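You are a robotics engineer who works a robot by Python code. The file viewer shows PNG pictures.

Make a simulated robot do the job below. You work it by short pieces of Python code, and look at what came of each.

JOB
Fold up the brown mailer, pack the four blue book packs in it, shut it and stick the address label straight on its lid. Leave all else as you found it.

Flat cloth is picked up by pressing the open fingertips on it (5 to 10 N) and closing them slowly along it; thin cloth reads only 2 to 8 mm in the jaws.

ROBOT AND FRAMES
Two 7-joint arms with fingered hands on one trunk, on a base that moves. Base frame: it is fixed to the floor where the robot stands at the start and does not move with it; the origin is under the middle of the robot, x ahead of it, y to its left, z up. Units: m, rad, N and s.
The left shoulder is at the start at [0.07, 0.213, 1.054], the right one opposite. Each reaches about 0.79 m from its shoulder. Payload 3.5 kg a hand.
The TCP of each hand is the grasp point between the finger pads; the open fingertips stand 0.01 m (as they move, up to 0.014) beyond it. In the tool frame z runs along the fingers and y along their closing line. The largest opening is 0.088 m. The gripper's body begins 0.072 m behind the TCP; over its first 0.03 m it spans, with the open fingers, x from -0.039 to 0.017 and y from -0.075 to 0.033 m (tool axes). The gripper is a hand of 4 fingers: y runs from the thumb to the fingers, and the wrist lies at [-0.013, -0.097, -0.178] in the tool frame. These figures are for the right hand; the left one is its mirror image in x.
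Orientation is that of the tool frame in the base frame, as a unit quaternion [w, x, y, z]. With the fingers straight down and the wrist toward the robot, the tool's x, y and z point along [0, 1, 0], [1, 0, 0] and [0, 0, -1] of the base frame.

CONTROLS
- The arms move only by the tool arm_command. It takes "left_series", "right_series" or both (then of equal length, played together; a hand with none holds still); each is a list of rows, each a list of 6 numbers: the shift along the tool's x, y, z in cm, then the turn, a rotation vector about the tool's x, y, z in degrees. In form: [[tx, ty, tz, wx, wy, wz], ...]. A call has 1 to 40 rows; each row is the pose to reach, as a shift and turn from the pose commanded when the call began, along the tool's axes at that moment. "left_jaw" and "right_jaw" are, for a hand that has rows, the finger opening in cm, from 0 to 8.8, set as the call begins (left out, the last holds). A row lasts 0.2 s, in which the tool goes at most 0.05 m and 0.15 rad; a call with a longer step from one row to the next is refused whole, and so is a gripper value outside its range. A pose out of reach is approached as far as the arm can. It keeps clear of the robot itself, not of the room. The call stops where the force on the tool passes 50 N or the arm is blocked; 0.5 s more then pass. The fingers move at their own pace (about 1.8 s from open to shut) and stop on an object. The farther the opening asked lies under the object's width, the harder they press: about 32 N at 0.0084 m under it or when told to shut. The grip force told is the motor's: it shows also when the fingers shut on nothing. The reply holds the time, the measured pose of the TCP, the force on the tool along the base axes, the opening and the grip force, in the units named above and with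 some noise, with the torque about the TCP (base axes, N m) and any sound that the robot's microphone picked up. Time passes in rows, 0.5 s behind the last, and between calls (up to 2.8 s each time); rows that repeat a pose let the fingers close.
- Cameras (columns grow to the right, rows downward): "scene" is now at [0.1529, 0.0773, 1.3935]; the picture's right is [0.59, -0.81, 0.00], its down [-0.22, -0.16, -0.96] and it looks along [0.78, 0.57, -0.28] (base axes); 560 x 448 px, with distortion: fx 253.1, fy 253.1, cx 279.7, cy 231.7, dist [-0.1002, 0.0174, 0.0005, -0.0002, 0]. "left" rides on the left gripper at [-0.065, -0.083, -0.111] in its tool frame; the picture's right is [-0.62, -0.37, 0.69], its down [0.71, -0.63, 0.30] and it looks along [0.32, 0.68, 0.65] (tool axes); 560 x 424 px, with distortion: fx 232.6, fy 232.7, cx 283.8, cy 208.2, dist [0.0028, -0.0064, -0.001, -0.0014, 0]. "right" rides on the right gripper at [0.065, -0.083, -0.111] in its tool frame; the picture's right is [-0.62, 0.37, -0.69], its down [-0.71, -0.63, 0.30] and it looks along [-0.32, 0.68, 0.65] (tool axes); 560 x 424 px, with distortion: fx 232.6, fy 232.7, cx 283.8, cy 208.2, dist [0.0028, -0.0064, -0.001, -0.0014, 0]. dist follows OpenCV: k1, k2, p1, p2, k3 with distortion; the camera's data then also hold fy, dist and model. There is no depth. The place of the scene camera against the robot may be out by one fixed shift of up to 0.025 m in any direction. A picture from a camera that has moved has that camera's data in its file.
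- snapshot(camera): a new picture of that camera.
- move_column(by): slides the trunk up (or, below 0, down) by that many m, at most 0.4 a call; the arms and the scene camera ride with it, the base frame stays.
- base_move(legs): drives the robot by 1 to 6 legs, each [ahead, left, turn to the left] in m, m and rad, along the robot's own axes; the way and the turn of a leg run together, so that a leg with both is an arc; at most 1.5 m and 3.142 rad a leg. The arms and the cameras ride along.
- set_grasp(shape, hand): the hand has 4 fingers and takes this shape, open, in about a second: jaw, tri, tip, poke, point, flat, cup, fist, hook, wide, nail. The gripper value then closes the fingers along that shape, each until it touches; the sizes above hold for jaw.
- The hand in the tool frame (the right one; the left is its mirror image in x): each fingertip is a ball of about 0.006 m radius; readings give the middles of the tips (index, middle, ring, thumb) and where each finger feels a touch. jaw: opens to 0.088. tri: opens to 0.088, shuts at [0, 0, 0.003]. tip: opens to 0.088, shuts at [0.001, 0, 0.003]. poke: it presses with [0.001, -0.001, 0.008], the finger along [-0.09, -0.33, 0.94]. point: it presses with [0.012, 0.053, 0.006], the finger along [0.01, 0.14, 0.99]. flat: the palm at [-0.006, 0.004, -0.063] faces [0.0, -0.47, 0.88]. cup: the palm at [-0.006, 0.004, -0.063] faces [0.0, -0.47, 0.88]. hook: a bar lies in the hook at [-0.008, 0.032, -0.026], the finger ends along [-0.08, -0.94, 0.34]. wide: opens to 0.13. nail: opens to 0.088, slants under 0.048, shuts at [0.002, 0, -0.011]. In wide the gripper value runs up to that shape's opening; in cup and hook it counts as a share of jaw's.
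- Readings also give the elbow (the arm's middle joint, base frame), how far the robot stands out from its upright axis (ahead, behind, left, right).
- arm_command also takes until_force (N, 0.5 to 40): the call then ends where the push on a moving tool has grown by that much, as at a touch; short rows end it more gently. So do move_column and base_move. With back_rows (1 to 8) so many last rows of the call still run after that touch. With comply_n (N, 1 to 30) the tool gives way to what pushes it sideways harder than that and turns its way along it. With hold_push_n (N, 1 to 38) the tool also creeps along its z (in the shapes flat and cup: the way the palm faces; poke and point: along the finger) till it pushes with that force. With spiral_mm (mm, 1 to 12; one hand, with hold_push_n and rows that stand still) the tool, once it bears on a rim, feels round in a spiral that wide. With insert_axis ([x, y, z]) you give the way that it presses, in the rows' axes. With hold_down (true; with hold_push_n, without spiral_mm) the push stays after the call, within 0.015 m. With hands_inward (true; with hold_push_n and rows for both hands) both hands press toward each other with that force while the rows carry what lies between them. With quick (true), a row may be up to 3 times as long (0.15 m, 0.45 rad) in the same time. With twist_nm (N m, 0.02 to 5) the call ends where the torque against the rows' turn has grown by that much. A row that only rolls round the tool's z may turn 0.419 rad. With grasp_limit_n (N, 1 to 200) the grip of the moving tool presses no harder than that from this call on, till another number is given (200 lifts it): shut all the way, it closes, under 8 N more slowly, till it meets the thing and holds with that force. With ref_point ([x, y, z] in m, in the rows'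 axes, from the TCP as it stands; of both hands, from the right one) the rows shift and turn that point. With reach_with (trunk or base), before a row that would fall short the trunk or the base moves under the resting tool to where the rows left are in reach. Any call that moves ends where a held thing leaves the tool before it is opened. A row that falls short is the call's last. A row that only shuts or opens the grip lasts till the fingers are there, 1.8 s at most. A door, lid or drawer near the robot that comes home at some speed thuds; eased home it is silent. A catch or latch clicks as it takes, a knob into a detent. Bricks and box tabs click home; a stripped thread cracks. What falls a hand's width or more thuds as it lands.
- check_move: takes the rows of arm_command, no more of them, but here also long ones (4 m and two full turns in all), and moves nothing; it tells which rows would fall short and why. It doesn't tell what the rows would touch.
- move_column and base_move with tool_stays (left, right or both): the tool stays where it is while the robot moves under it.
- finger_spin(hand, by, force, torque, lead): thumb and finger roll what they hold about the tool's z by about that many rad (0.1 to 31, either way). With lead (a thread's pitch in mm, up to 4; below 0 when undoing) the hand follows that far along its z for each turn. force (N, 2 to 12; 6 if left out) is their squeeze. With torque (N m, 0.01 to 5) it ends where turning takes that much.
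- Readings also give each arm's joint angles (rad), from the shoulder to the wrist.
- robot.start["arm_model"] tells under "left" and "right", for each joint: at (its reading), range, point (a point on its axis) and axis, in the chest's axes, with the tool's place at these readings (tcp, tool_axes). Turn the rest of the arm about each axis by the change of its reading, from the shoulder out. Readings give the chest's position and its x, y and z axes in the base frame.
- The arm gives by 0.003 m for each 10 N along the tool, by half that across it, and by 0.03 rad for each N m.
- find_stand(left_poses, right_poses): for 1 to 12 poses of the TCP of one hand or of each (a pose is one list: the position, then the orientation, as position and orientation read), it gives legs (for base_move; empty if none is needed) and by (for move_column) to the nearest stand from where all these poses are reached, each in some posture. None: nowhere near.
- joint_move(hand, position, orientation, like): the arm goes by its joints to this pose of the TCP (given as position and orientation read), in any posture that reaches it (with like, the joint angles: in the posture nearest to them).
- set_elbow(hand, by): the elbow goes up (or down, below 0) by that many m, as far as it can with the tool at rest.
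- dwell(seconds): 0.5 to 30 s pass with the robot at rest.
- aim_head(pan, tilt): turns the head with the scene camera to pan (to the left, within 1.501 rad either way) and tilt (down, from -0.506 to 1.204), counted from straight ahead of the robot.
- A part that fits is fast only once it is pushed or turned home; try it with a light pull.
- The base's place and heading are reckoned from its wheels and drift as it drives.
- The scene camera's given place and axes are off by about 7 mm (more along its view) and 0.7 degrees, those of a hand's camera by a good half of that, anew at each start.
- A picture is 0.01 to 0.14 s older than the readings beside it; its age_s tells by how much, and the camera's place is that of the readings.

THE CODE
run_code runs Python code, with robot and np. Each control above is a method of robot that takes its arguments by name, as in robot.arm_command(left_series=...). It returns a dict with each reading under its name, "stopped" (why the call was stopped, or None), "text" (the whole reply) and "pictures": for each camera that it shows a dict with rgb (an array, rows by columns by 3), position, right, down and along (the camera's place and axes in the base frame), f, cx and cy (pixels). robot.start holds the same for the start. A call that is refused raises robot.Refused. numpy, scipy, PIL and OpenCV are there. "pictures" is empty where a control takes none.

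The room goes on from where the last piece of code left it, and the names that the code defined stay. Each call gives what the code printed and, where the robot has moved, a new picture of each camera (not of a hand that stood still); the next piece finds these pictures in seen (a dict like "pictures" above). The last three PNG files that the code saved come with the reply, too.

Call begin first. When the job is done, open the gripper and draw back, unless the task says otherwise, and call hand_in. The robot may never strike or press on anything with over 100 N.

Request:
begin()

```text
The code runs in /workdir/runs/start0.
t: 0.0
left_position: [0.2133, 0.6429, 1.1839]
left_orientation: [0.001, 0.707, 0.707, -0.001]
left_wrist_force: [0.6, -0.5, -0.2]
left_wrist_torque: [-0.01, -0.01, -0.01]
left_grip_width: 0.0873
left_grip_force: 0.1
left_shape: jaw
left_fingertips: [[-0.0047, 0.0488, 0.0019], [0.0088, 0.0503, 0.0039], [0.0219, 0.0492, 0.0002], [0.0001, -0.0502, 0.0014]]
left_joint angles: [0.271, 2.566, 2.267, 0.965, 0.579, -1.489, -1.58]
left_elbow: [0.0252, 0.3919, 1.2849]
right_position: [0.4339, 0.0667, 1.1729]
right_orientation: [0.0, 0.707, 0.707, -0.002]
right_wrist_force: [-0.5, 0.2, -0.2]
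right_wrist_torque: [-0.02, 0.0, 0.01]
right_grip_width: 0.0874
right_grip_force: 0.0
right_shape: jaw
right_fingertips: [[0.0057, 0.0483, 0.0016], [-0.0085, 0.0507, 0.0025], [-0.0226, 0.0495, 0.0007], [-0.0008, -0.0494, 0.0006]]
right_joint angles: [2.943, -0.188, 0.991, 1.318, 1.028, -0.862, -0.035]
right_elbow: [0.1407, -0.1344, 1.3317]
trunk travel left (down, up): [-0.617, 0.223]
robot x, y, heading: [-0.0, -0.0008, 0.0]
stands out: [0.498, 0.265, 0.692, 0.273]
chest position: [0.0017, 0.0025, 1.0546]
chest axes: [[1.0, 0.0, -0.0012], [0.0, 1.0, -0.0024], [0.0012, 0.0024, 1.0]]
head pan, tilt: [0.632, 0.279]
at 0 s; pictures: scene, right, left
```

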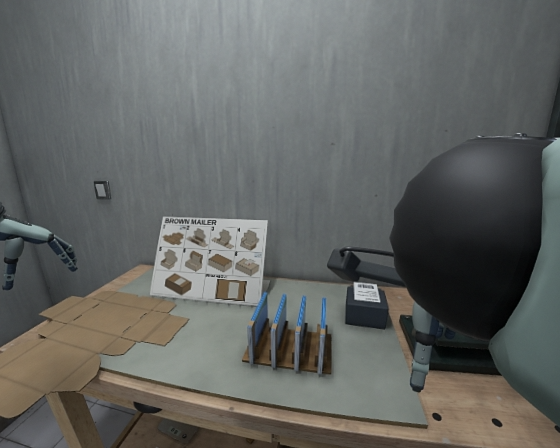

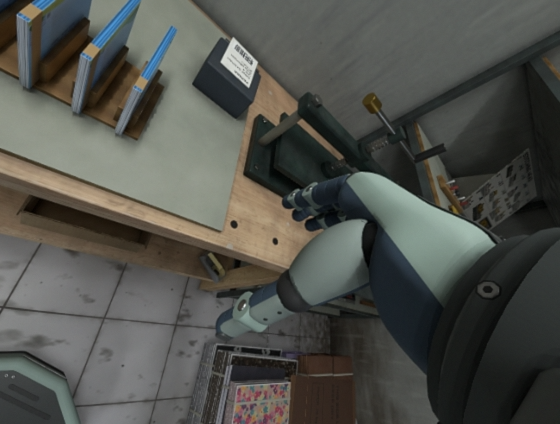

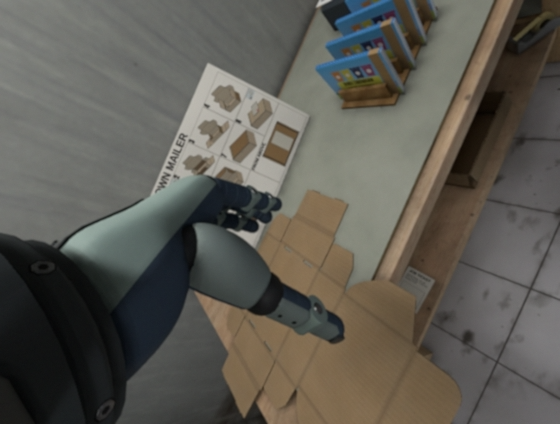

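```python
import numpy as np, cv2, time
from PIL import Image
print(robot.start.keys())
for k,v in robot.start.items():
    if k not in ('pictures','text'): print(k, v)
for c,p in robot.start['pictures'].items():
    print(c,{k:(v if k!='rgb' else v.shape) for k,v in p.items()})
print([m for m in dir(robot) if not m.startswith('_')])
def save(img,name,scale=1,crop=None):
    if crop is not None:
        x0,y0,x1,y1=crop; img=img[y0:y1,x0:x1]
    if scale!=1: img=cv2.resize(img,None,fx=scale,fy=scale,interpolation=cv2.INTER_CUBIC)
    Image.fromarray(img).save(name)
save(robot.start['pictures']['scene']['rgb'],'a.png',6,(140,205,290,315))
```

```text
dict_keys(['stopped', 'text', 't', 'left_position', 'left_orientation', 'left_wrist_force', 'left_wrist_torque', 'left_grip_width', 'left_grip_force', 'left_shape', 'left_fingertips', 'left_joint angles', 'left_elbow', 'right_position', 'right_orientation', 'right_wrist_force', 'right_wrist_torque', 'right_grip_width', 'right_grip_force', 'right_shape', 'right_fingertips', 'right_joint angles', 'right_elbow', 'trunk travel left (down, up)', 'robot x, y, heading', 'stands out', 'chest position', 'chest axes', 'head pan, tilt', 'pictures', 'arm_model'])
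stopped None
t 0.0
left_position [0.2133, 0.6429, 1.1839]
left_orientation [0.001, 0.707, 0.707, -0.001]
left_wrist_force [0.6, -0.5, -0.2]
left_wrist_torque [-0.01, -0.01, -0.01]
left_grip_width 0.0873
left_grip_force 0.1
left_shape jaw
left_fingertips [[-0.0047, 0.0488, 0.0019], [0.0088, 0.0503, 0.0039], [0.0219, 0.0492, 0.0002], [0.0001, -0.0502, 0.0014]]
left_joint angles [0.271, 2.566, 2.267, 0.965, 0.579, -1.489, -1.58]
left_elbow [0.0252, 0.3919, 1.2849]
right_position [0.4339, 0.0667, 1.1729]
right_orientation [0.0, 0.707, 0.707, -0.002]
right_wrist_force [-0.5, 0.2, -0.2]
right_wrist_torque [-0.02, 0.0, 0.01]
right_grip_width 0.0874
right_grip_force 0.0
right_shape jaw
right_fingertips [[0.0057, 0.0483, 0.0016], [-0.0085, 0.0507, 0.0025], [-0.0226, 0.0495, 0.0007], [-0.0008, -0.0494, 0.0006]]
right_joint angles [2.943, -0.188, 0.991, 1.318, 1.028, -0.862, -0.035]
right_elbow [0.1407, -0.1344, 1.3317]
trunk travel left (down, up) [-0.617, 0.223]
robot x, y, heading [-0.0, -0.0008, 0.0]
stands out [0.498, 0.265, 0.692, 0.273]
chest position [0.0017, 0.0025, 1.0546]
chest axes [[1.0, 0.0, -0.0012], [0.0, 1.0, -0.0024], [0.0012, 0.0024, 1.0]]
head pan, tilt [0.632, 0.279]
arm_model {'left': {'at': [0.27122, 2.56546, 2.26788, 0.96517, 0.57875, -1.48789, -1.57952], 'range': [[-1.15192, 2.96706], [-0.40143, 2.56563], [-2.56563, 2.56563], [0.03491, 2.51327], [-1.46608, 1.46608], [-2.00713, 2.00713], [-3.00197, 3.00197]], 'point': [[0.0687, 0.1429, 0.0006], [0.0687, 0.2104, 0.0007], [0.0487, 0.2584, 0.0724], [0.0232, 0.3892, 0.2328], [0.1105, 0.5772, 0.3163], [0.1136, 0.6493, 0.3114], [0.1467, 0.6495, 0.2676]], 'axis': [[0.0, -1.0, -0.0024], [0.9631, -0.0006, 0.2692], [0.2257, -0.5429, -0.8089], [-0.6442, 0.5396, -0.542], [-0.6016, 0.0801, 0.7948], [0.7977, 0.0066, 0.6031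], [-0.6031, -0.0028, 0.7977]], 'slides': [False, False, False, False, False, False, False], 'tcp': [0.2107, 0.6373, 0.1337], 'tool_axes': [[0.0001, 1.0, 0.0035], [1.0, -0.0001, 0.0016], [0.0016, 0.0035, -1.0]]}, 'right': {'at': [2.94193, -0.18815, 0.99047, 1.31825, 1.02887, -0.86272, -0.03508], 'range': [[-1.15192, 2.96706], [-0.40143, 2.56563], [-2.56563, 2.56563], [0.03491, 2.51327], [-1.46608, 1.46608], [-2.00713, 2.00713], [-3.00197, 3.00197]], 'point': [[0.0687, -0.1479, -0.0001], [0.0687, -0.2154, -0.0003], [0.0858, -0.199, 0.085], [0.1405, -0.1371, 0.2765], [0.2617, 0.0488, 0.3031], [0.3338, 0.0468, 0.2986], [0.367, 0.047, 0.2547]], 'axis': [[0.0, -1.0, -0.0024], [0.9804, 0.0005, -0.1971], [0.1937, 0.1848, 0.9635], [-0.8401, 0.5384, 0.0656], [-0.0609, 0.0265, -0.9978], [-0.0284, -0.9993, -0.0248], [0.6026, 0.0026, -0.7981]], 'slides': [False, False, False, False, False, False, False], 'tcp': [0.4309, 0.06, 0.1209], 'tool_axes': [[0.0005, 1.0, 0.0037], [1.0, -0.0005, 0.001], [0.001, 0.0037, -1.0]]}}
scene {'position': array([0.1529, 0.0773, 1.3935]), 'right': array([ 0.5901, -0.8073,  0.0012]), 'down': array([-0.2237, -0.1649, -0.9606]), 'along': array([ 0.7757,  0.5666, -0.2779]), 'f': 253.1, 'cx': 279.7, 'cy': 231.7, 'fy': 253.1, 'dist': array([-0.1002,  0.0174,  0.0005, -0.0002,  0.    ]), 'model': 'radial', 'age_s': 0.053, 'rgb': (448, 560, 3)}
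right {'position': array([0.3518, 0.1297, 1.2839]), 'right': array([ 0.369 , -0.6191,  0.6932]), 'down': array([-0.6305, -0.7148, -0.3028]), 'along': array([ 0.683 , -0.3253, -0.6541]), 'f': 232.6, 'cx': 283.8, 'cy': 208.2, 'fy': 232.7, 'dist': array([ 0.0028, -0.0064, -0.001 , -0.0014,  0.    ]), 'model': 'radial', 'age_s': 0.05, 'rgb': (424, 560, 3)}
left {'position': array([0.131 , 0.5771, 1.2949]), 'right': array([-0.3711, -0.6199, -0.6914]), 'down': array([-0.6292,  0.7154, -0.3037]), 'along': array([ 0.683 ,  0.3223, -0.6555]), 'f': 232.6, 'cx': 283.8, 'cy': 208.2, 'fy': 232.7, 'dist': array([ 0.0028, -0.0064, -0.001 , -0.0014,  0.    ]), 'model': 'radial', 'age_s': 0.041, 'rgb': (424, 560, 3)}
['Refused', 'start']
at 0 s; pictures: a.png
```

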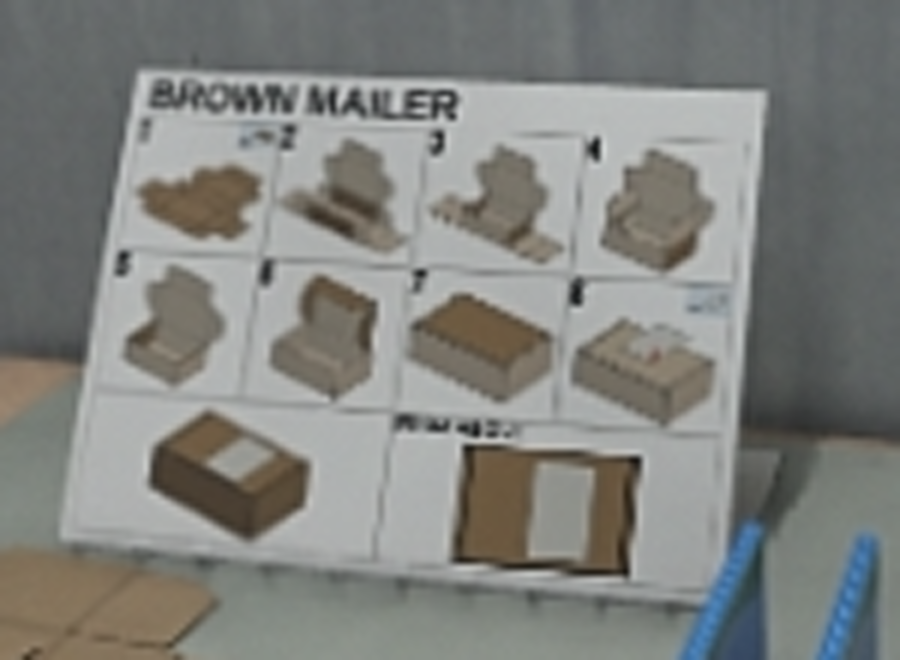

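```python
S={}
r=robot.aim_head(pan=0.9,tilt=0.65); print(r['text']); 
p=robot.snapshot(camera='scene'); print(p.keys()); print(p['text'])
S['a']=p['pictures']['scene']
save(S['a']['rgb'],'a.png',2)
r=robot.aim_head(pan=0.3,tilt=0.7)
S['b']=robot.snapshot(camera='scene')['pictures']['scene']
save(S['b']['rgb'],'b.png',2)
r=robot.aim_head(pan=1.35,tilt=0.7)
S['c']=robot.snapshot(camera='scene')['pictures']['scene']
save(S['c']['rgb'],'c.png',2)
```

```text
t: 1.2
left_position: [0.2129, 0.643, 1.184]
left_orientation: [0.001, 0.707, 0.707, -0.001]
left_wrist_force: [-0.7, -0.3, -0.2]
left_wrist_torque: [-0.02, -0.03, 0.0]
left_grip_width: 0.0873
left_grip_force: 0.0
left_shape: jaw
left_fingertips: [[-0.0047, 0.0488, 0.0019], [0.0088, 0.0503, 0.0039], [0.0219, 0.0492, 0.0002], [0.0001, -0.0502, 0.0014]]
left_joint angles: [0.269, 2.566, 2.265, 0.962, 0.578, -1.491, -1.58]
left_elbow: [0.0252, 0.3919, 1.2849]
right_position: [0.4336, 0.0668, 1.1733]
right_orientation: [0.0, 0.707, 0.707, -0.002]
right_wrist_force: [-0.1, -0.3, 0.3]
right_wrist_torque: [0.0, 0.02, 0.0]
right_grip_width: 0.0874
right_grip_force: 0.0
right_shape: jaw
right_fingertips: [[0.0057, 0.0483, 0.0016], [-0.0085, 0.0507, 0.0025], [-0.0226, 0.0495, 0.0007], [-0.0008, -0.0494, 0.0006]]
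right_joint angles: [2.943, -0.19, 0.99, 1.316, 1.03, -0.866, -0.037]
right_elbow: [0.1421, -0.1356, 1.33]
trunk travel left (down, up): [-0.617, 0.223]
robot x, y, heading: [-0.0, -0.0008, 0.0]
stands out: [0.498, 0.265, 0.692, 0.273]
chest position: [0.0017, 0.0025, 1.0546]
chest axes: [[1.0, 0.0, -0.0012], [0.0, 1.0, -0.0024], [0.0012, 0.0024, 1.0]]
head pan, tilt: [0.899, 0.648]
dict_keys(['stopped', 'text', 'taken', 'pictures'])
taken
at 4 s; pictures: scene, a.png, b.png, c.png
```

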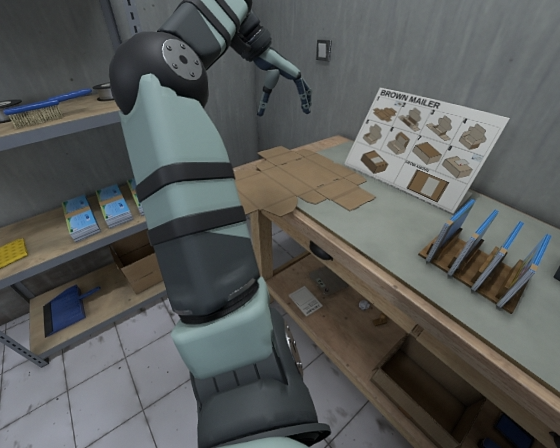

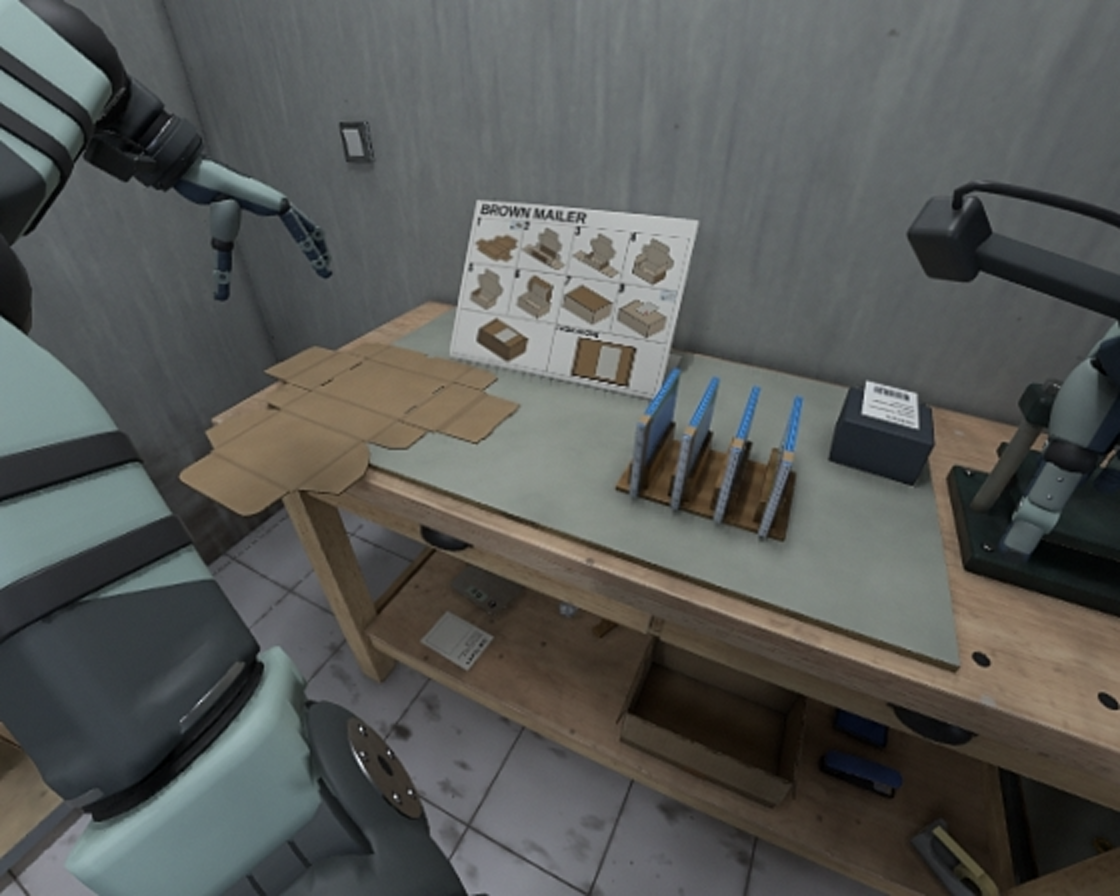

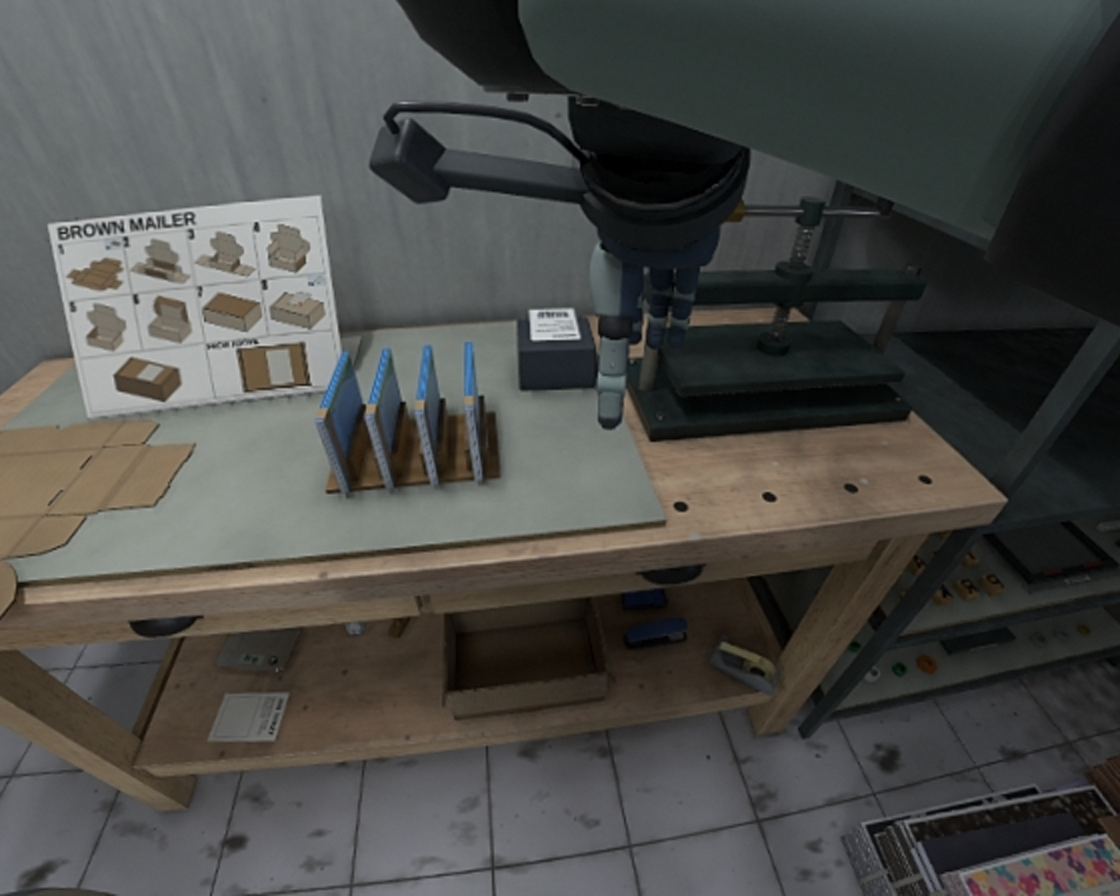

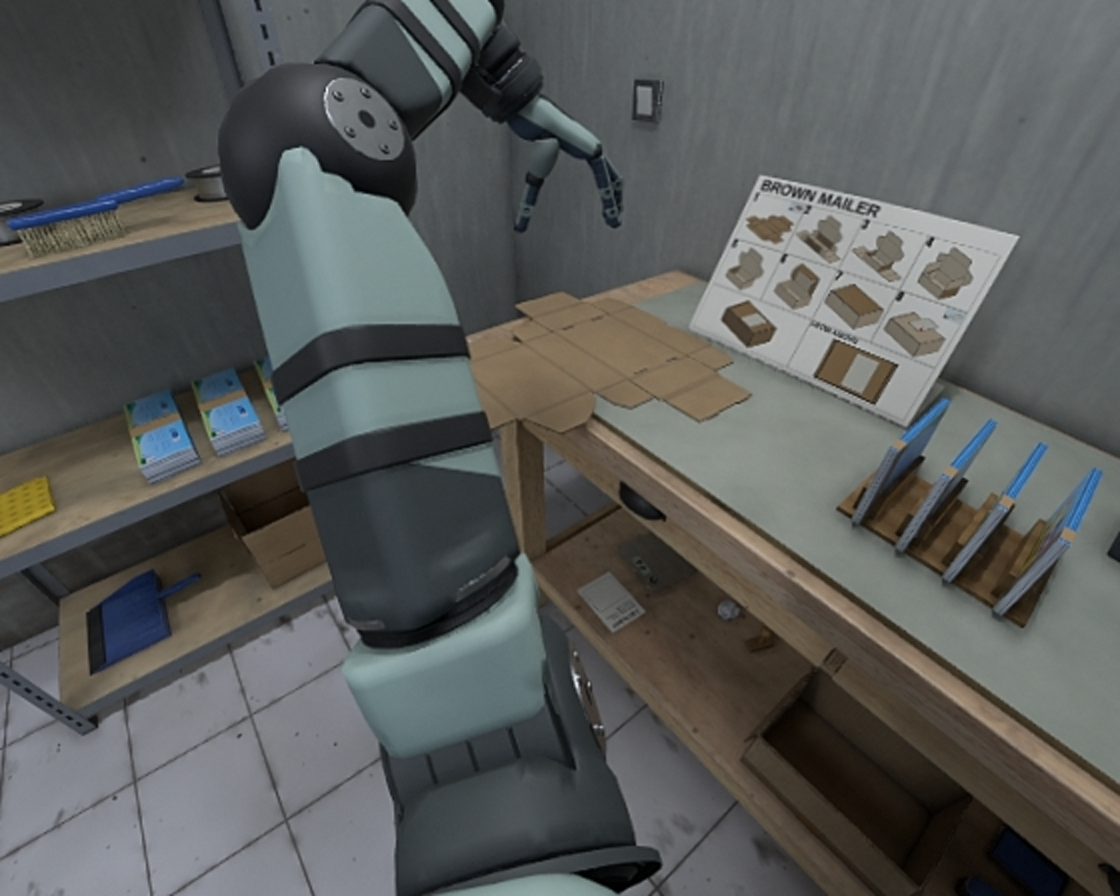

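```python
from scipy.spatial.transform import Rotation as Rot
from scipy.optimize import least_squares
np.set_printoptions(precision=4,suppress=True,linewidth=150)
def K(p): return np.array([[p['f'],0,p['cx']],[0,p.get('fy',p['f']),p['cy']],[0,0,1.]])
def Rc(p): return np.array([p['right'],p['down'],p['along']]).T
def ray(p,uv):
    n=cv2.undistortPointsIter(np.array([[uv]],float),K(p),np.array(p['dist'],float),None,None,(3,100,1e-9))[0,0]
    d=Rc(p)@np.array([n[0],n[1],1.]); return np.array(p['position']),d/np.linalg.norm(d)
def proj(p,X):
    X=np.atleast_2d(np.array(X,float)); c=(X-p['position'])@Rc(p)
    z=np.where(c[:,2]>1e-3,c[:,2],np.nan); x=c[:,0]/z;y=c[:,1]/z
    k1,k2,p1,p2,k3=p['dist']; r2=x*x+y*y; f=1+k1*r2+k2*r2**2+k3*r2**3
    xd=x*f+2*p1*x*y+p2*(r2+2*x*x); yd=y*f+p1*(r2+2*y*y)+2*p2*x*y
    uv=np.stack([p['f']*xd+p['cx'],p.get('fy',p['f'])*yd+p['cy']],1); uv[r2>4.5]=np.nan
    return uv
def onz(p,uv,z):
    o,d=ray(p,uv); return o+d*(z-o[2])/d[2]
def tri(obs):
    A=np.zeros((3,3));b=np.zeros(3)
    for p,uv in obs:
        o,d=ray(p,uv); M=np.eye(3)-np.outer(d,d);A+=M;b+=M@o
    X=np.linalg.solve(A,b)
    return X,[np.round(proj(p,X)[0]-uv,1) for p,uv in obs]
st=robot.start['pictures']
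print('mat front right',tri([(S['a'],(479,333.5)),(S['b'],(332.5,260.5)),(st['right'],(223,231)),(st['scene'],(427,426))]))
print('card TR',tri([(S['a'],(349,110)),(S['b'],(160.5,97.5)),(st['left'],(208,64)),(st['scene'],(267.5,220))]))
print('card BR',tri([(S['a'],(329.5,199)),(st['left'],(310,117))]))
print('hole',tri([(S['a'],(490.5,329.5)),(S['b'],(340.5,253)),(st['right'],(234,224)),(st['scene'],(436,417))]))
```

```text
mat front right (array([0.5634, 0.0385, 0.9315]), [array([2. , 0.1]), array([-0.1,  0. ]), array([-2.3, -0.6]), array([0.7, 0.1])])
card TR (array([0.8313, 0.6265, 1.1761]), [array([-0.2,  2.5]), array([0.1, 2.9]), array([-9.2, -6.4]), array([0. , 2.3])])
card BR (array([0.6984, 0.56  , 0.9184]), [array([-1.9,  3.7]), array([-3.9, -3.2])])
hole (array([0.5963, 0.0257, 0.9261]), [array([ 1.5, -0.1]), array([-1. ,  0.5]), array([-0.2, -0.5]), array([0.6, 0.6])])
at 4 s; pictures: none, as the robot has not moved
```

```python
def topdown(p,z,xr,yr,res=0.001,ang=0.0,org=(0,0),grid=0.1):
    # picture up = +u, picture left = +v ; (u,v) frame rotated by ang about org
    us=np.arange(xr[1],xr[0],-res); vs=np.arange(yr[1],yr[0],-res)
    U,V=np.meshgrid(us,vs,indexing='ij'); c,s=np.cos(ang),np.sin(ang)
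    X=np.stack([org[0]+c*U-s*V,org[1]+s*U+c*V,np.full_like(U,z)],-1).reshape(-1,3)
    uv=np.nan_to_num(proj(p,X),nan=-10).reshape(U.shape+(2,)).astype(np.float32)
    im=cv2.remap(p['rgb'],uv[...,0],uv[...,1],cv2.INTER_CUBIC)
    if grid:
        ov=im.copy()
        for u in np.arange(np.ceil(xr[0]/grid)*grid,xr[1],grid):
            i=int(round((xr[1]-u)/res)); cv2.line(ov,(0,i),(im.shape[1],i),(255,255,0),1); cv2.putText(im,'%.2f'%u,(2,i-2),0,0.4,(255,0,0),1);cv2.putText(ov,'%.2f'%u,(2,i-2),0,0.4,(255,0,0),1)
        for v in np.arange(np.ceil(yr[0]/grid)*grid,yr[1],grid):
            j=int(round((yr[1]-v)/res)); cv2.line(ov,(j,0),(j,im.shape[0]),(255,255,0),1); cv2.putText(im,'%.2f'%v,(j+2,12),0,0.4,(255,0,0),1);cv2.putText(ov,'%.2f'%v,(j+2,12),0,0.4,(255,0,0),1)
        im=cv2.addWeighted(im,0.75,ov,0.25,0)
    return im
save(topdown(S['a'],0.93,(-0.1,1.2),(-0.4,1.4),0.0015),'a.png')
save(topdown(st['left'],0.93,(-0.1,1.2),(-0.4,1.4),0.0015),'b.png')
```

```text
at 4 s; pictures: a.png, b.png
```

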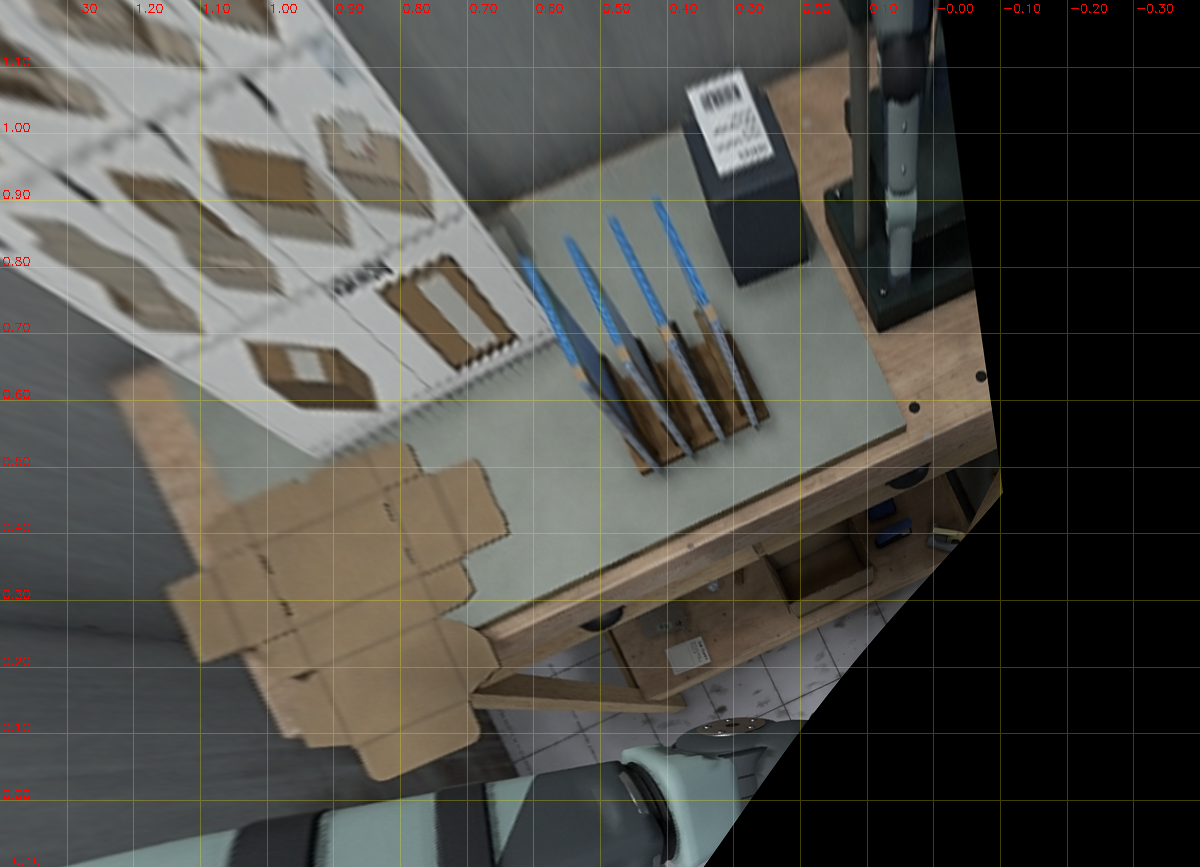

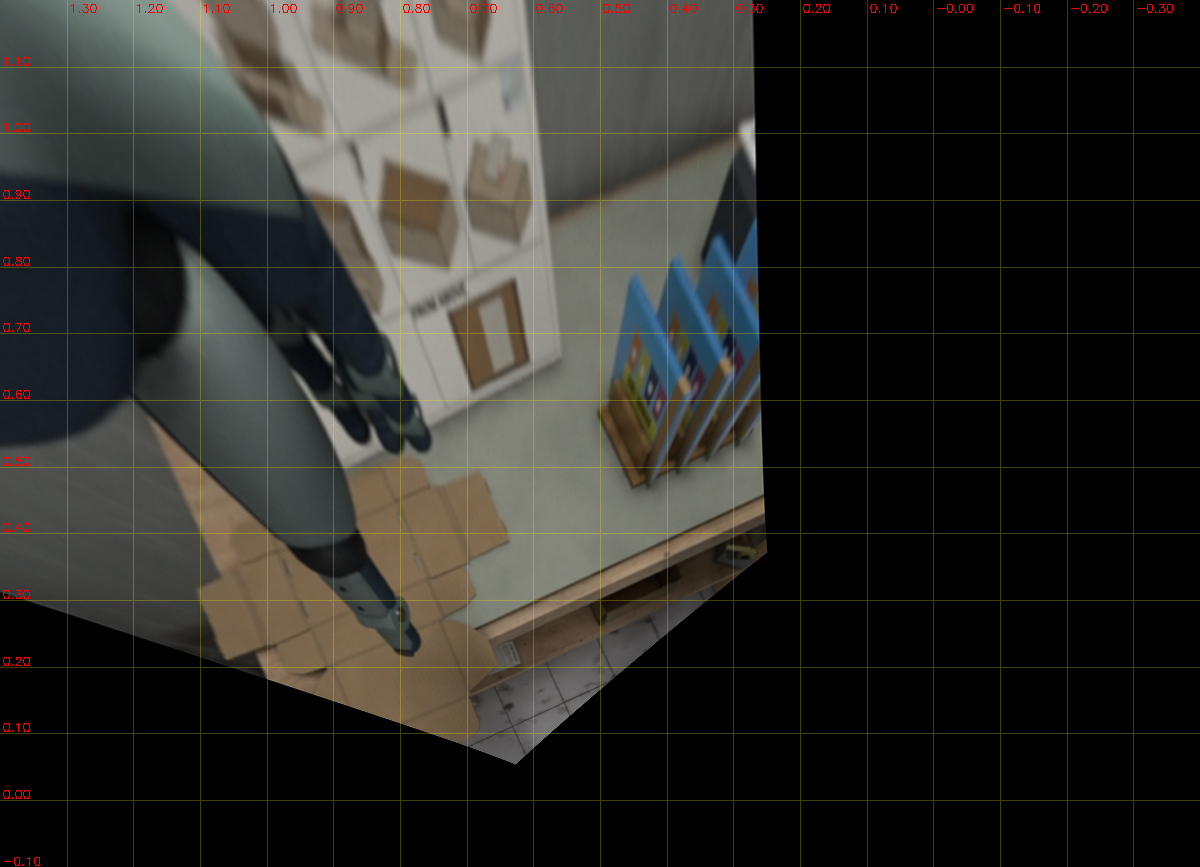

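```python
ANG=np.radians(25.1)
r=robot.aim_head(pan=1.5,tilt=0.45)
S['d']=robot.snapshot(camera='scene')['pictures']['scene']
save(S['d']['rgb'],'a.png',2)
save(topdown(S['c'],0.0,(-1.2,1.4),(-0.6,2.2),0.003,ang=ANG,grid=0.2),'b.png')
r=robot.aim_head(pan=-1.2,tilt=0.7)
S['e']=robot.snapshot(camera='scene')['pictures']['scene']
```

```text
at 8 s; pictures: scene, a.png, b.png
```

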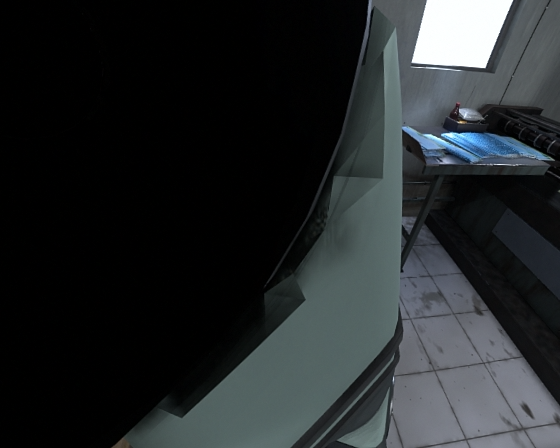

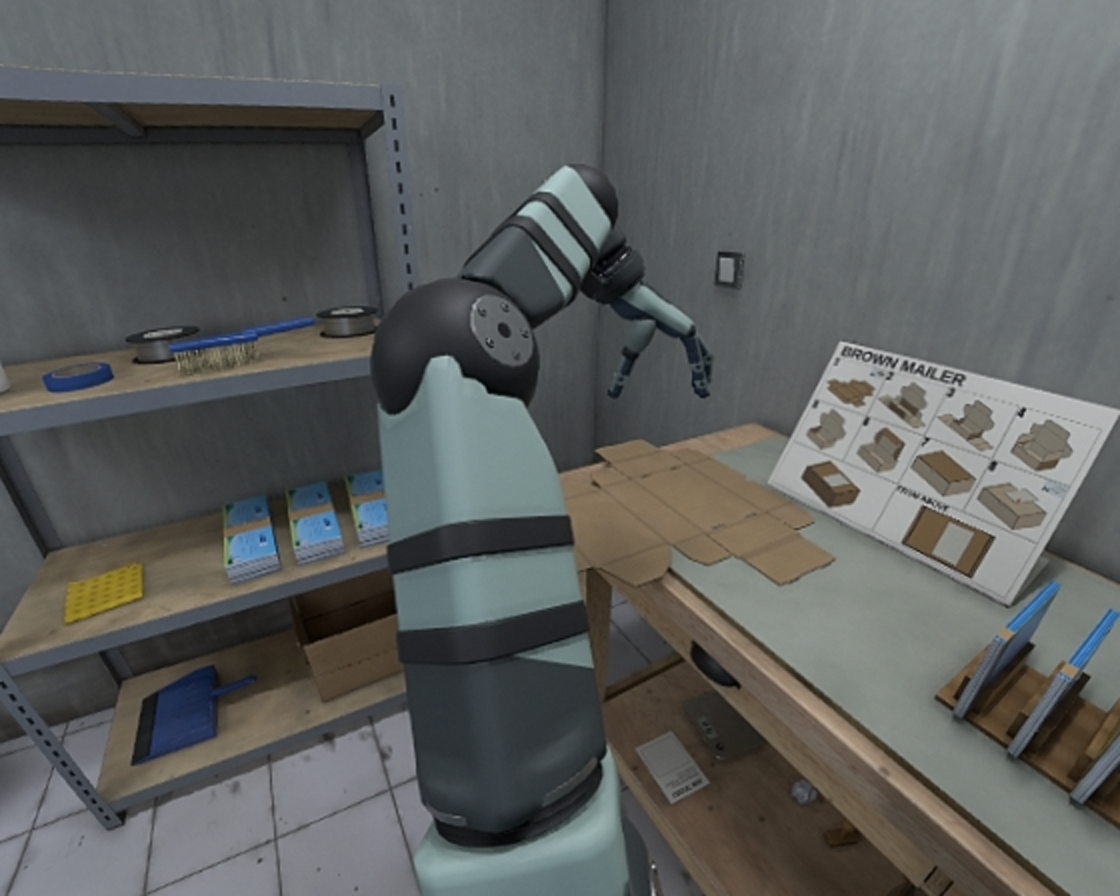

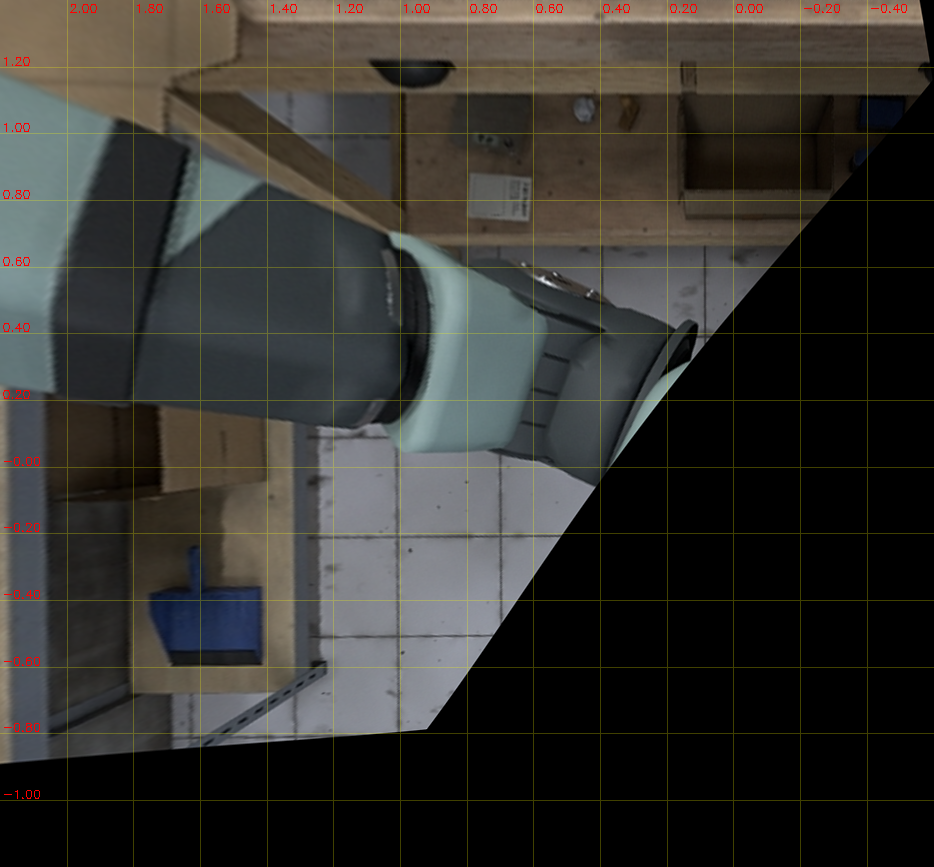

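```python
AM=robot.start['arm_model']
LAST={'r':robot.start}
def q2R(q): return Rot.from_quat([q[1],q[2],q[3],q[0]]).as_matrix()
def R2q(R):
    q=Rot.from_matrix(R).as_quat(); return [float(q[3]),float(q[0]),float(q[1]),float(q[2])]
def rv(v): return Rot.from_rotvec(v).as_matrix()
def fk(h,q,full=False):
    m=AM[h]; R=np.eye(3); t=np.zeros(3); pts=[];axs=[]
    for i in range(7):
        a=np.array(m['axis'][i]);a=a/np.linalg.norm(a); p=np.array(m['point'][i])
        pts.append(R@p+t); axs.append(R@a)
        Ri=rv(a*(q[i]-m['at'][i])); t=R@(p-Ri@p)+t; R=R@Ri
    P=R@np.array(m['tcp'])+t; T=R@np.array(m['tool_axes']).T
    return (P,T,np.array(pts),np.array(axs)) if full else (P,T)
for h in ('left','right'):
    P,T,pts,axs=fk(h,np.zeros(7),True); print(h,P,'\n',T,'\n',pts,'\n',axs)
    P,T,pts,axs=fk(h,[0.3,0.3,0,1.4,0,0,0],True); print(h,P,'\n',T,'\n',pts)
```

```text
left [ 0.0401  0.1997 -0.7886] 
 [[-0.      0.7995 -0.6007]
 [ 1.      0.0014  0.0018]
 [ 0.0023 -0.6006 -0.7995]] 
 [[ 0.0687  0.1429  0.0006]
 [ 0.0687  0.2104  0.0007]
 [ 0.0688  0.2107 -0.0879]
 [ 0.0401  0.2113 -0.2944]
 [ 0.0693  0.2118 -0.516 ]
 [ 0.0695  0.2119 -0.5883]
 [ 0.0696  0.2121 -0.6432]] 
 [[ 0.     -1.     -0.0024]
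 [ 1.      0.      0.0013]
 [-0.0014 -0.0023  1.    ]
 [-0.0001  1.      0.0024]
 [ 1.      0.0001  0.0014]
 [ 0.0001 -1.     -0.0023]
 [-0.0014 -0.0023  1.    ]]
left [-0.3157  0.3114 -0.501 ] 
 [[-0.0879 -0.1844 -0.9789]
 [ 0.9547  0.2649 -0.1356]
 [ 0.2843 -0.9465  0.1528]] 
 [[ 0.0687  0.1429  0.0006]
 [ 0.0687  0.2104  0.0007]
 [ 0.0938  0.2369 -0.08  ]
 [ 0.1247  0.2984 -0.2768]
 [-0.0604  0.3182 -0.4005]
 [-0.1249  0.3219 -0.4329]
 [-0.1739  0.3247 -0.4575]]
right [ 0.0401 -0.2009 -0.7895] 
 [[ 0.0001  0.7993 -0.6009]
 [ 1.      0.0014  0.0021]
 [ 0.0025 -0.6009 -0.7993]] 
 [[ 0.0687 -0.1479 -0.0001]
 [ 0.0687 -0.2154 -0.0002]
 [ 0.0688 -0.2151 -0.0888]
 [ 0.0402 -0.2147 -0.2953]
 [ 0.0694 -0.2141 -0.5169]
 [ 0.0695 -0.214  -0.5892]
 [ 0.0696 -0.2138 -0.6442]] 
 [[ 0.     -1.     -0.0024]
 [-1.      0.     -0.0013]
 [ 0.0012  0.0025 -1.    ]
 [ 0.0001  1.      0.0025]
 [-1.      0.     -0.0012]
 [-0.     -1.     -0.0025]
 [ 0.0011  0.0024 -1.    ]]
right [-0.3158 -0.314  -0.5023] 
 [[ 0.0877 -0.1847 -0.9789]
 [ 0.956  -0.2605  0.1348]
 [-0.2799 -0.9477  0.1537]] 
 [[ 0.0687 -0.1479 -0.0001]
 [ 0.0687 -0.2154 -0.0002]
 [ 0.0938 -0.2413 -0.0811]
 [ 0.1247 -0.3019 -0.2782]
 [-0.0603 -0.3212 -0.402 ]
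 [-0.1249 -0.3248 -0.4343]
 [-0.174  -0.3274 -0.459 ]]
at 8 s; pictures: none, as the robot has not moved
```

```python
lib=r'''
import numpy as np, cv2, time
def Rz(a): return rv([0,0,a])
def Rx(a): return rv([a,0,0])
def Ry(a): return rv([0,a,0])
D=np.radians
def A(*x): return np.array(x,float)
def unit(v): v=np.array(v,float); return v/np.linalg.norm(v)
RB=Rz(-ANG); TB=np.zeros(3)
def toB(P): return RB@np.array(P,float)+TB
def frB(P): return RB.T@(np.array(P,float)-TB)
def cpic(p):
    q=dict(p); q['position']=toB(p['position'])
    for k in ('right','down','along'): q[k]=RB@np.array(p[k])
    return q
CMD={}
def pose(h,r=None):
    r=r or LAST['r']; return toB(r[h+'_position']),RB@q2R(r[h+'_orientation'])
def force(h,r=None):
    r=r or LAST['r']; return RB@np.array(r[h+'_wrist_force'])
def tips(h,r=None):
    r=r or LAST['r']; P,R=pose(h,r); return P+np.array(r[h+'_fingertips'])@R.T
def upd(r,sync=()):
    if 'left_position' in r: LAST['r']=r
    for h in sync: CMD[h]=pose(h)
    return r
def snap(c='scene'): return cpic(robot.snapshot(camera=c)['pictures'][c])
STD={'stopped','text','t','pictures','trunk travel left (down, up)','robot x, y, heading','stands out','chest position','chest axes','head pan, tilt'}|{h+'_'+k for h in ('left','right') for k in ('position','orientation','wrist_force','wrist_torque','grip_width','grip_force','shape','fingertips','joint angles','elbow')}
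def extra(r): return {k:v for k,v in r.items() if k not in STD}
def rep(r=None,hs=('left','right')):
    r=r or LAST['r']
    if r.get('stopped'): print('STOPPED:',r['stopped'])
    for h in hs:
        P,R=pose(h,r); e=''
        if h in CMD: e='err %s %.1fdeg'%(np.round((P-CMD[h][0])*1000,1),np.degrees(np.linalg.norm(Rot.from_matrix(R@CMD[h][1].T).as_rotvec())))
        print(h[0].upper(),np.round(P,4),'F',np.round(force(h,r),1),'w',r[h+'_grip_width'],'gf',r[h+'_grip_force'],e,'q',np.round(r[h+'_joint angles'],2))
    x=extra(r)
    if x: print('  ',x)
def interp(a,b,s):
    return a[0]+(b[0]-a[0])*s, rv(Rot.from_matrix(b[1]@a[1].T).as_rotvec()*s)@a[1]
def dist(a,b): return np.linalg.norm(a[0]-b[0]),np.linalg.norm(Rot.from_matrix(b[1]@a[1].T).as_rotvec())
def row(c,p): return [float(x) for x in np.r_[c[1].T@(p[0]-c[0])*100,np.degrees(Rot.from_matrix(c[1].T@p[1]).as_rotvec())]]
def aslist(w): return [w] if isinstance(w,tuple) else list(w)
def plan(L,R,step,astep):
    W={h:[(np.array(p[0],float),p[1] if p[1] is not None else CMD[h][1]) for p in aslist(w)] for h,w in (('left',L),('right',R)) if w is not None}
    n=max(len(w) for w in W.values()); seq={h:[] for h in W}; cur={h:CMD[h] for h in W}
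    for i in range(n):
        nx={h:W[h][min(i,len(W[h])-1)] for h in W}
        k=max([1]+[int(np.ceil(max(dist(cur[h],nx[h])[0]/step,dist(cur[h],nx[h])[1]/astep)-1e-6)) for h in W])
        for j in range(1,k+1):
            for h in W: seq[h].append(interp(cur[h],nx[h],j/k))
        cur=nx
    return seq
def move(L=None,R=None,lj=None,rj=None,step=0.03,astep=0.12,hold=0,quiet=False,**kw):
    seq=plan(L,R,step,astep)
    for h in seq: seq[h]+= [seq[h][-1]]*hold
    n=len(next(iter(seq.values()))); i=0
    while i<n:
        j=min(n,i+40)
        for k in range(i,j):
            if any(dist(CMD[h],seq[h][k])[1]>2.8 for h in seq): j=k; break
        a=dict(kw)
        for h in seq: a[h+'_series']=[row(CMD[h],p) for p in seq[h][i:j]]
        if i==0:
            if lj is not None: a['left_jaw']=lj
            if rj is not None: a['right_jaw']=rj
        r=upd(robot.arm_command(**a))
        bad=False
        for h in seq:
            CMD[h]=seq[h][j-1]
            d=dist(CMD[h],pose(h))
            if r['stopped'] or d[0]>0.015 or d[1]>0.12 or any(k in kw for k in ('hold_push_n','comply_n')):
                if not r['stopped'] and not any(k in kw for k in ('hold_push_n','comply_n')): print('OFF TARGET',h,d); bad=True
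                CMD[h]=pose(h)
        if r['stopped'] or bad: break
        i=j
    if not quiet or r['stopped'] or bad: rep(r,tuple(seq))
    return r
def mv(h,w,jaw=None,**kw):
    return move(L=w,lj=jaw,**kw) if h=='left' else move(R=w,rj=jaw,**kw)
def rel(h,d,**kw): return mv(h,(CMD[h][0]+np.array(d,float),CMD[h][1]),**kw)
def check(L=None,R=None):
    a={}
    for h,w in (('left',L),('right',R)):
        if w is not None: a[h+'_series']=[row(CMD[h],p) for p in aslist(w)]
    r=robot.check_move(**a); print(r['text']); return r
def jmove(h,P,R,like=None):
    a=dict(hand=h,position=[float(x) for x in frB(P)],orientation=R2q(RB.T@R))
    if like is not None: a['like']=[float(x) for x in like]
    r=upd(robot.joint_move(**a),(h,))
    if not r['stopped'] and dist(CMD[h],(P,R))[0]<0.004: CMD[h]=(np.array(P,float),R)
    rep(r,(h,)); return r
def chest(r=None):
    r=r or LAST['r']; return toB(r['chest position']),RB@np.array(r['chest axes']).T
def ik(h,P,R,q0,ch=None,w=0.003):
    C,CR=ch or chest(); Pc=CR.T@(P-C); Rr=CR.T@R; rg=np.array(AM[h]['range']); q0=np.clip(q0,rg[:,0]+0.021,rg[:,1]-0.021)
    def f(q):
        p,T=fk(h,q); return np.r_[p-Pc,0.2*Rot.from_matrix(T@Rr.T).as_rotvec(),w*(q-q0)]
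    s=least_squares(f,q0,bounds=(rg[:,0]+0.02,rg[:,1]-0.02),max_nfev=60)
    return s.x,np.linalg.norm(s.fun[:6])
def margin(h,q):
    rg=np.array(AM[h]['range']); return np.minimum(q-rg[:,0],rg[:,1]-q).min()
def iks(h,P,R,n=20,ch=None,seed=0):
    rng=np.random.default_rng(seed); rg=np.array(AM[h]['range']); out=[]; C,CR=ch or chest()
    for i in range(n):
        q,e=ik(h,P,R,rng.uniform(rg[:,0],rg[:,1]),ch,w=0.0005)
        if e<0.002: out.append((margin(h,q),q,C+CR@fk(h,q,True)[2][3]))
    out.sort(key=lambda x:-x[0]); return out
R0=np.array([[0,1,0],[1,0,0],[0,0,-1.]]).T
def ori(yaw=0,pitch=0,roll=0):
    # degrees. pitch>0: fingers point forward (away from wrist); roll>0: fingers point to the hand's left; yaw about vertical
    return Rz(D(yaw))@Rx(D(roll))@Ry(-D(pitch))@R0
def column(by):
    r=upd(robot.move_column(by=float(by)),('left','right')); rep(r); print('chest',chest()[0],r['trunk travel left (down, up)']); return r
def basepose():
    b=LAST['r']['robot x, y, heading']; p=toB([b[0],b[1],0]); return A(p[0],p[1],b[2]-ANG)
def head(pan,tilt): return upd(robot.aim_head(pan=float(pan),tilt=float(tilt)))
def shape(h,s):
    r=upd(robot.set_grasp(shape=s,hand=h)); 
    if r['stopped']: print('STOPPED',r['stopped'])
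    return r
def goto(x,y,th=0.0,**kw):
    b=basepose(); d=Rz(-b[2])@A(x-b[0],y-b[1],0); legs=[]
    if abs(th-b[2])>0.003:
        legs.append([0,0,float(th-b[2])]); d=Rz(-th)@A(x-b[0],y-b[1],0)
    if np.linalg.norm(d)>0.001: legs.append([float(d[0]),float(d[1]),0])
    r=upd(robot.base_move(legs=legs,**kw),('left','right')); rep(r); print('base',basepose(),r['stands out']); return r
'''
open('lib.py','w').write(lib); exec(lib)
upd(robot.aim_head(pan=0.3,tilt=0.6),('left','right'))
column(0.2)
print(ori(0,30))
C=chest()[0]
for h,s in (('left',1),('right',-1)):
    Rr=Rz(-ANG)@ori(-s*20,10); P=toB([0.42,s*0.25,1.2])
    for m,q,e in iks(h,P,Rr,16): print(h,round(m,2),np.round(q,2),np.round(frB(e),2))
```

```text
L [0.4677 0.4926 1.382 ] F [ 0.6 -0.2  0.7] w 0.0873 gf 0.0 err [0. 0. 0.] 0.0deg q [ 0.27  2.56  2.26  0.96  0.57 -1.49 -1.57]
R [ 0.4219 -0.1245  1.3719] F [-0.6 -0.8 -0.2] w 0.0874 gf 0.0 err [0. 0. 0.] 0.0deg q [ 2.94 -0.19  0.98  1.31  1.02 -0.87 -0.04]
chest [0.0037 0.003  1.2525] [-0.817, 0.023]
[[ 0.     0.866  0.5  ]
 [ 1.     0.     0.   ]
 [ 0.     0.5   -0.866]]
left 0.16 [ 2.44  1.33  1.37  2.36  1.26 -0.06 -0.79] [0.14 0.49 1.32]
left 0.13 [ 2.16  1.33  1.7   2.35  1.34 -0.05 -0.8 ] [0.15 0.49 1.31]
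left 0.12 [ 2.15  1.33  1.71  2.35  1.34 -0.05 -0.8 ] [0.15 0.49 1.31]
left 0.05 [ 2.92 -0.23 -0.8   2.36 -1.   -0.09 -0.57] [0.15 0.17 1.53]
left 0.02 [ 2.95 -0.21 -0.76  2.37 -0.96 -0.09 -0.58] [0.15 0.17 1.54]
left 0.02 [ 2.95 -0.21 -0.76  2.37 -0.96 -0.09 -0.58] [0.15 0.17 1.54]
left 0.02 [ 1.84  1.3   2.07  2.35  1.45 -0.04 -0.81] [0.17 0.49 1.29]
left 0.02 [ 2.95  1.25  0.76  2.36  1.06 -0.08 -0.78] [0.11 0.49 1.36]
right 0.16 [ 2.44  1.34  1.37  2.35  1.26 -0.07 -0.81] [ 0.14 -0.49  1.32]
right 0.12 [ 2.15  1.34  1.71  2.35  1.34 -0.06 -0.82] [ 0.15 -0.49  1.31]
right 0.12 [ 2.15  1.34  1.71  2.35  1.34 -0.06 -0.82] [ 0.15 -0.49  1.31]
right 0.05 [ 2.91 -0.23 -0.81  2.36 -1.01 -0.09 -0.58] [ 0.16 -0.17  1.53]
right 0.02 [ 2.95 -0.19 -0.77  2.36 -0.95 -0.1  -0.59] [ 0.15 -0.17  1.54]
right 0.02 [ 1.82  1.32  2.09  2.34  1.45 -0.04 -0.82] [ 0.16 -0.49  1.29]
right 0.02 [ 2.95 -0.19 -0.77  2.36 -0.95 -0.1  -0.59] [ 0.15 -0.17  1.54]
right 0.02 [ 2.95  1.27  0.77  2.36  1.07 -0.09 -0.8 ] [ 0.11 -0.49  1.35]
at 13 s; pictures: scene, right, left
```

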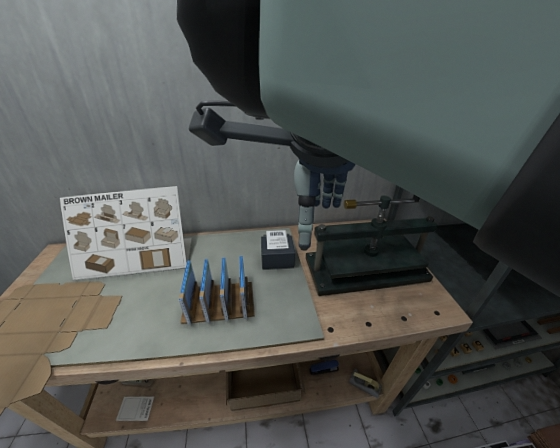

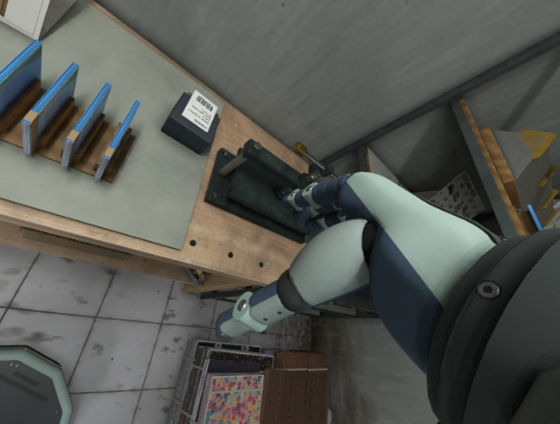

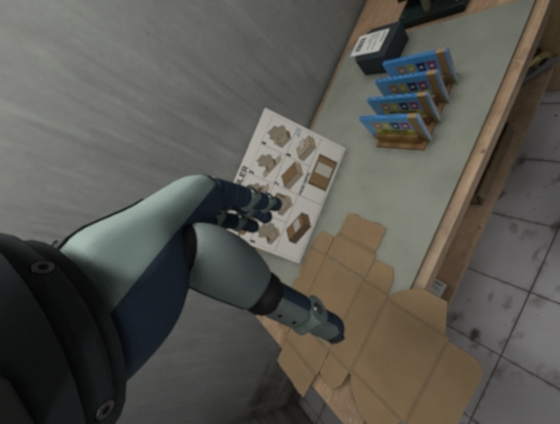

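```python
QH=[2.2,1.3,1.6,2.0,1.1,-0.2,-0.8]
for h,s in (('right',-1),('left',1)):
    Rr=Rz(-ANG)@ori(-s*20,20); P=toB([0.48,s*0.30,1.27])
    q,e=ik(h,P,Rr,QH); print(q,e)
    jmove(h,P,Rr,like=q)
print(LAST['r']['stands out'])
goto(0.0,0.42,0.0)
head(0,0.65)
S['f']=snap(); save(S['f']['rgb'],'a.png',2)
```

```text
[ 2.2691  1.3591  1.6071  2.0233  1.216  -0.0843 -1.1222] 1.6613246099554094e-05
R [ 0.3084 -0.4755  1.27  ] F [-0.6 -0.7  1.1] w 0.0874 gf 0.1 err [ 1.  -0.2  0. ] 0.1deg q [ 2.35  1.36  1.52  2.03  1.2  -0.09 -1.11]
[ 2.2668  1.3562  1.605   2.0167  1.2119 -0.084  -1.1247] 1.6822438028295218e-05
L [0.5628 0.0678 1.2694] F [-0.1 -0.4  0.2] w 0.0876 gf 0.0 err [ 0.9 -0.3 -0.6] 0.3deg q [ 2.24  1.36  1.63  2.04  1.22 -0.08 -1.12]
[0.542, 0.265, 0.561, 0.561]
L [0.4711 0.7185 1.2689] F [-0.2 -0.1 -0.1] w 0.0876 gf 0.1 err [0. 0. 0.] 0.0deg q [ 2.24  1.36  1.63  2.04  1.22 -0.08 -1.12]
R [0.4777 0.1184 1.2711] F [ 0.2 -0.1 -0.4] w 0.0874 gf 0.1 err [0. 0. 0.] 0.0deg q [ 2.28  1.36  1.6   2.04  1.21 -0.08 -1.11]
base [-0.004   0.4149  0.0079] [0.542, 0.265, 0.562, 0.56]
at 28 s; pictures: scene, right, left, a.png
```

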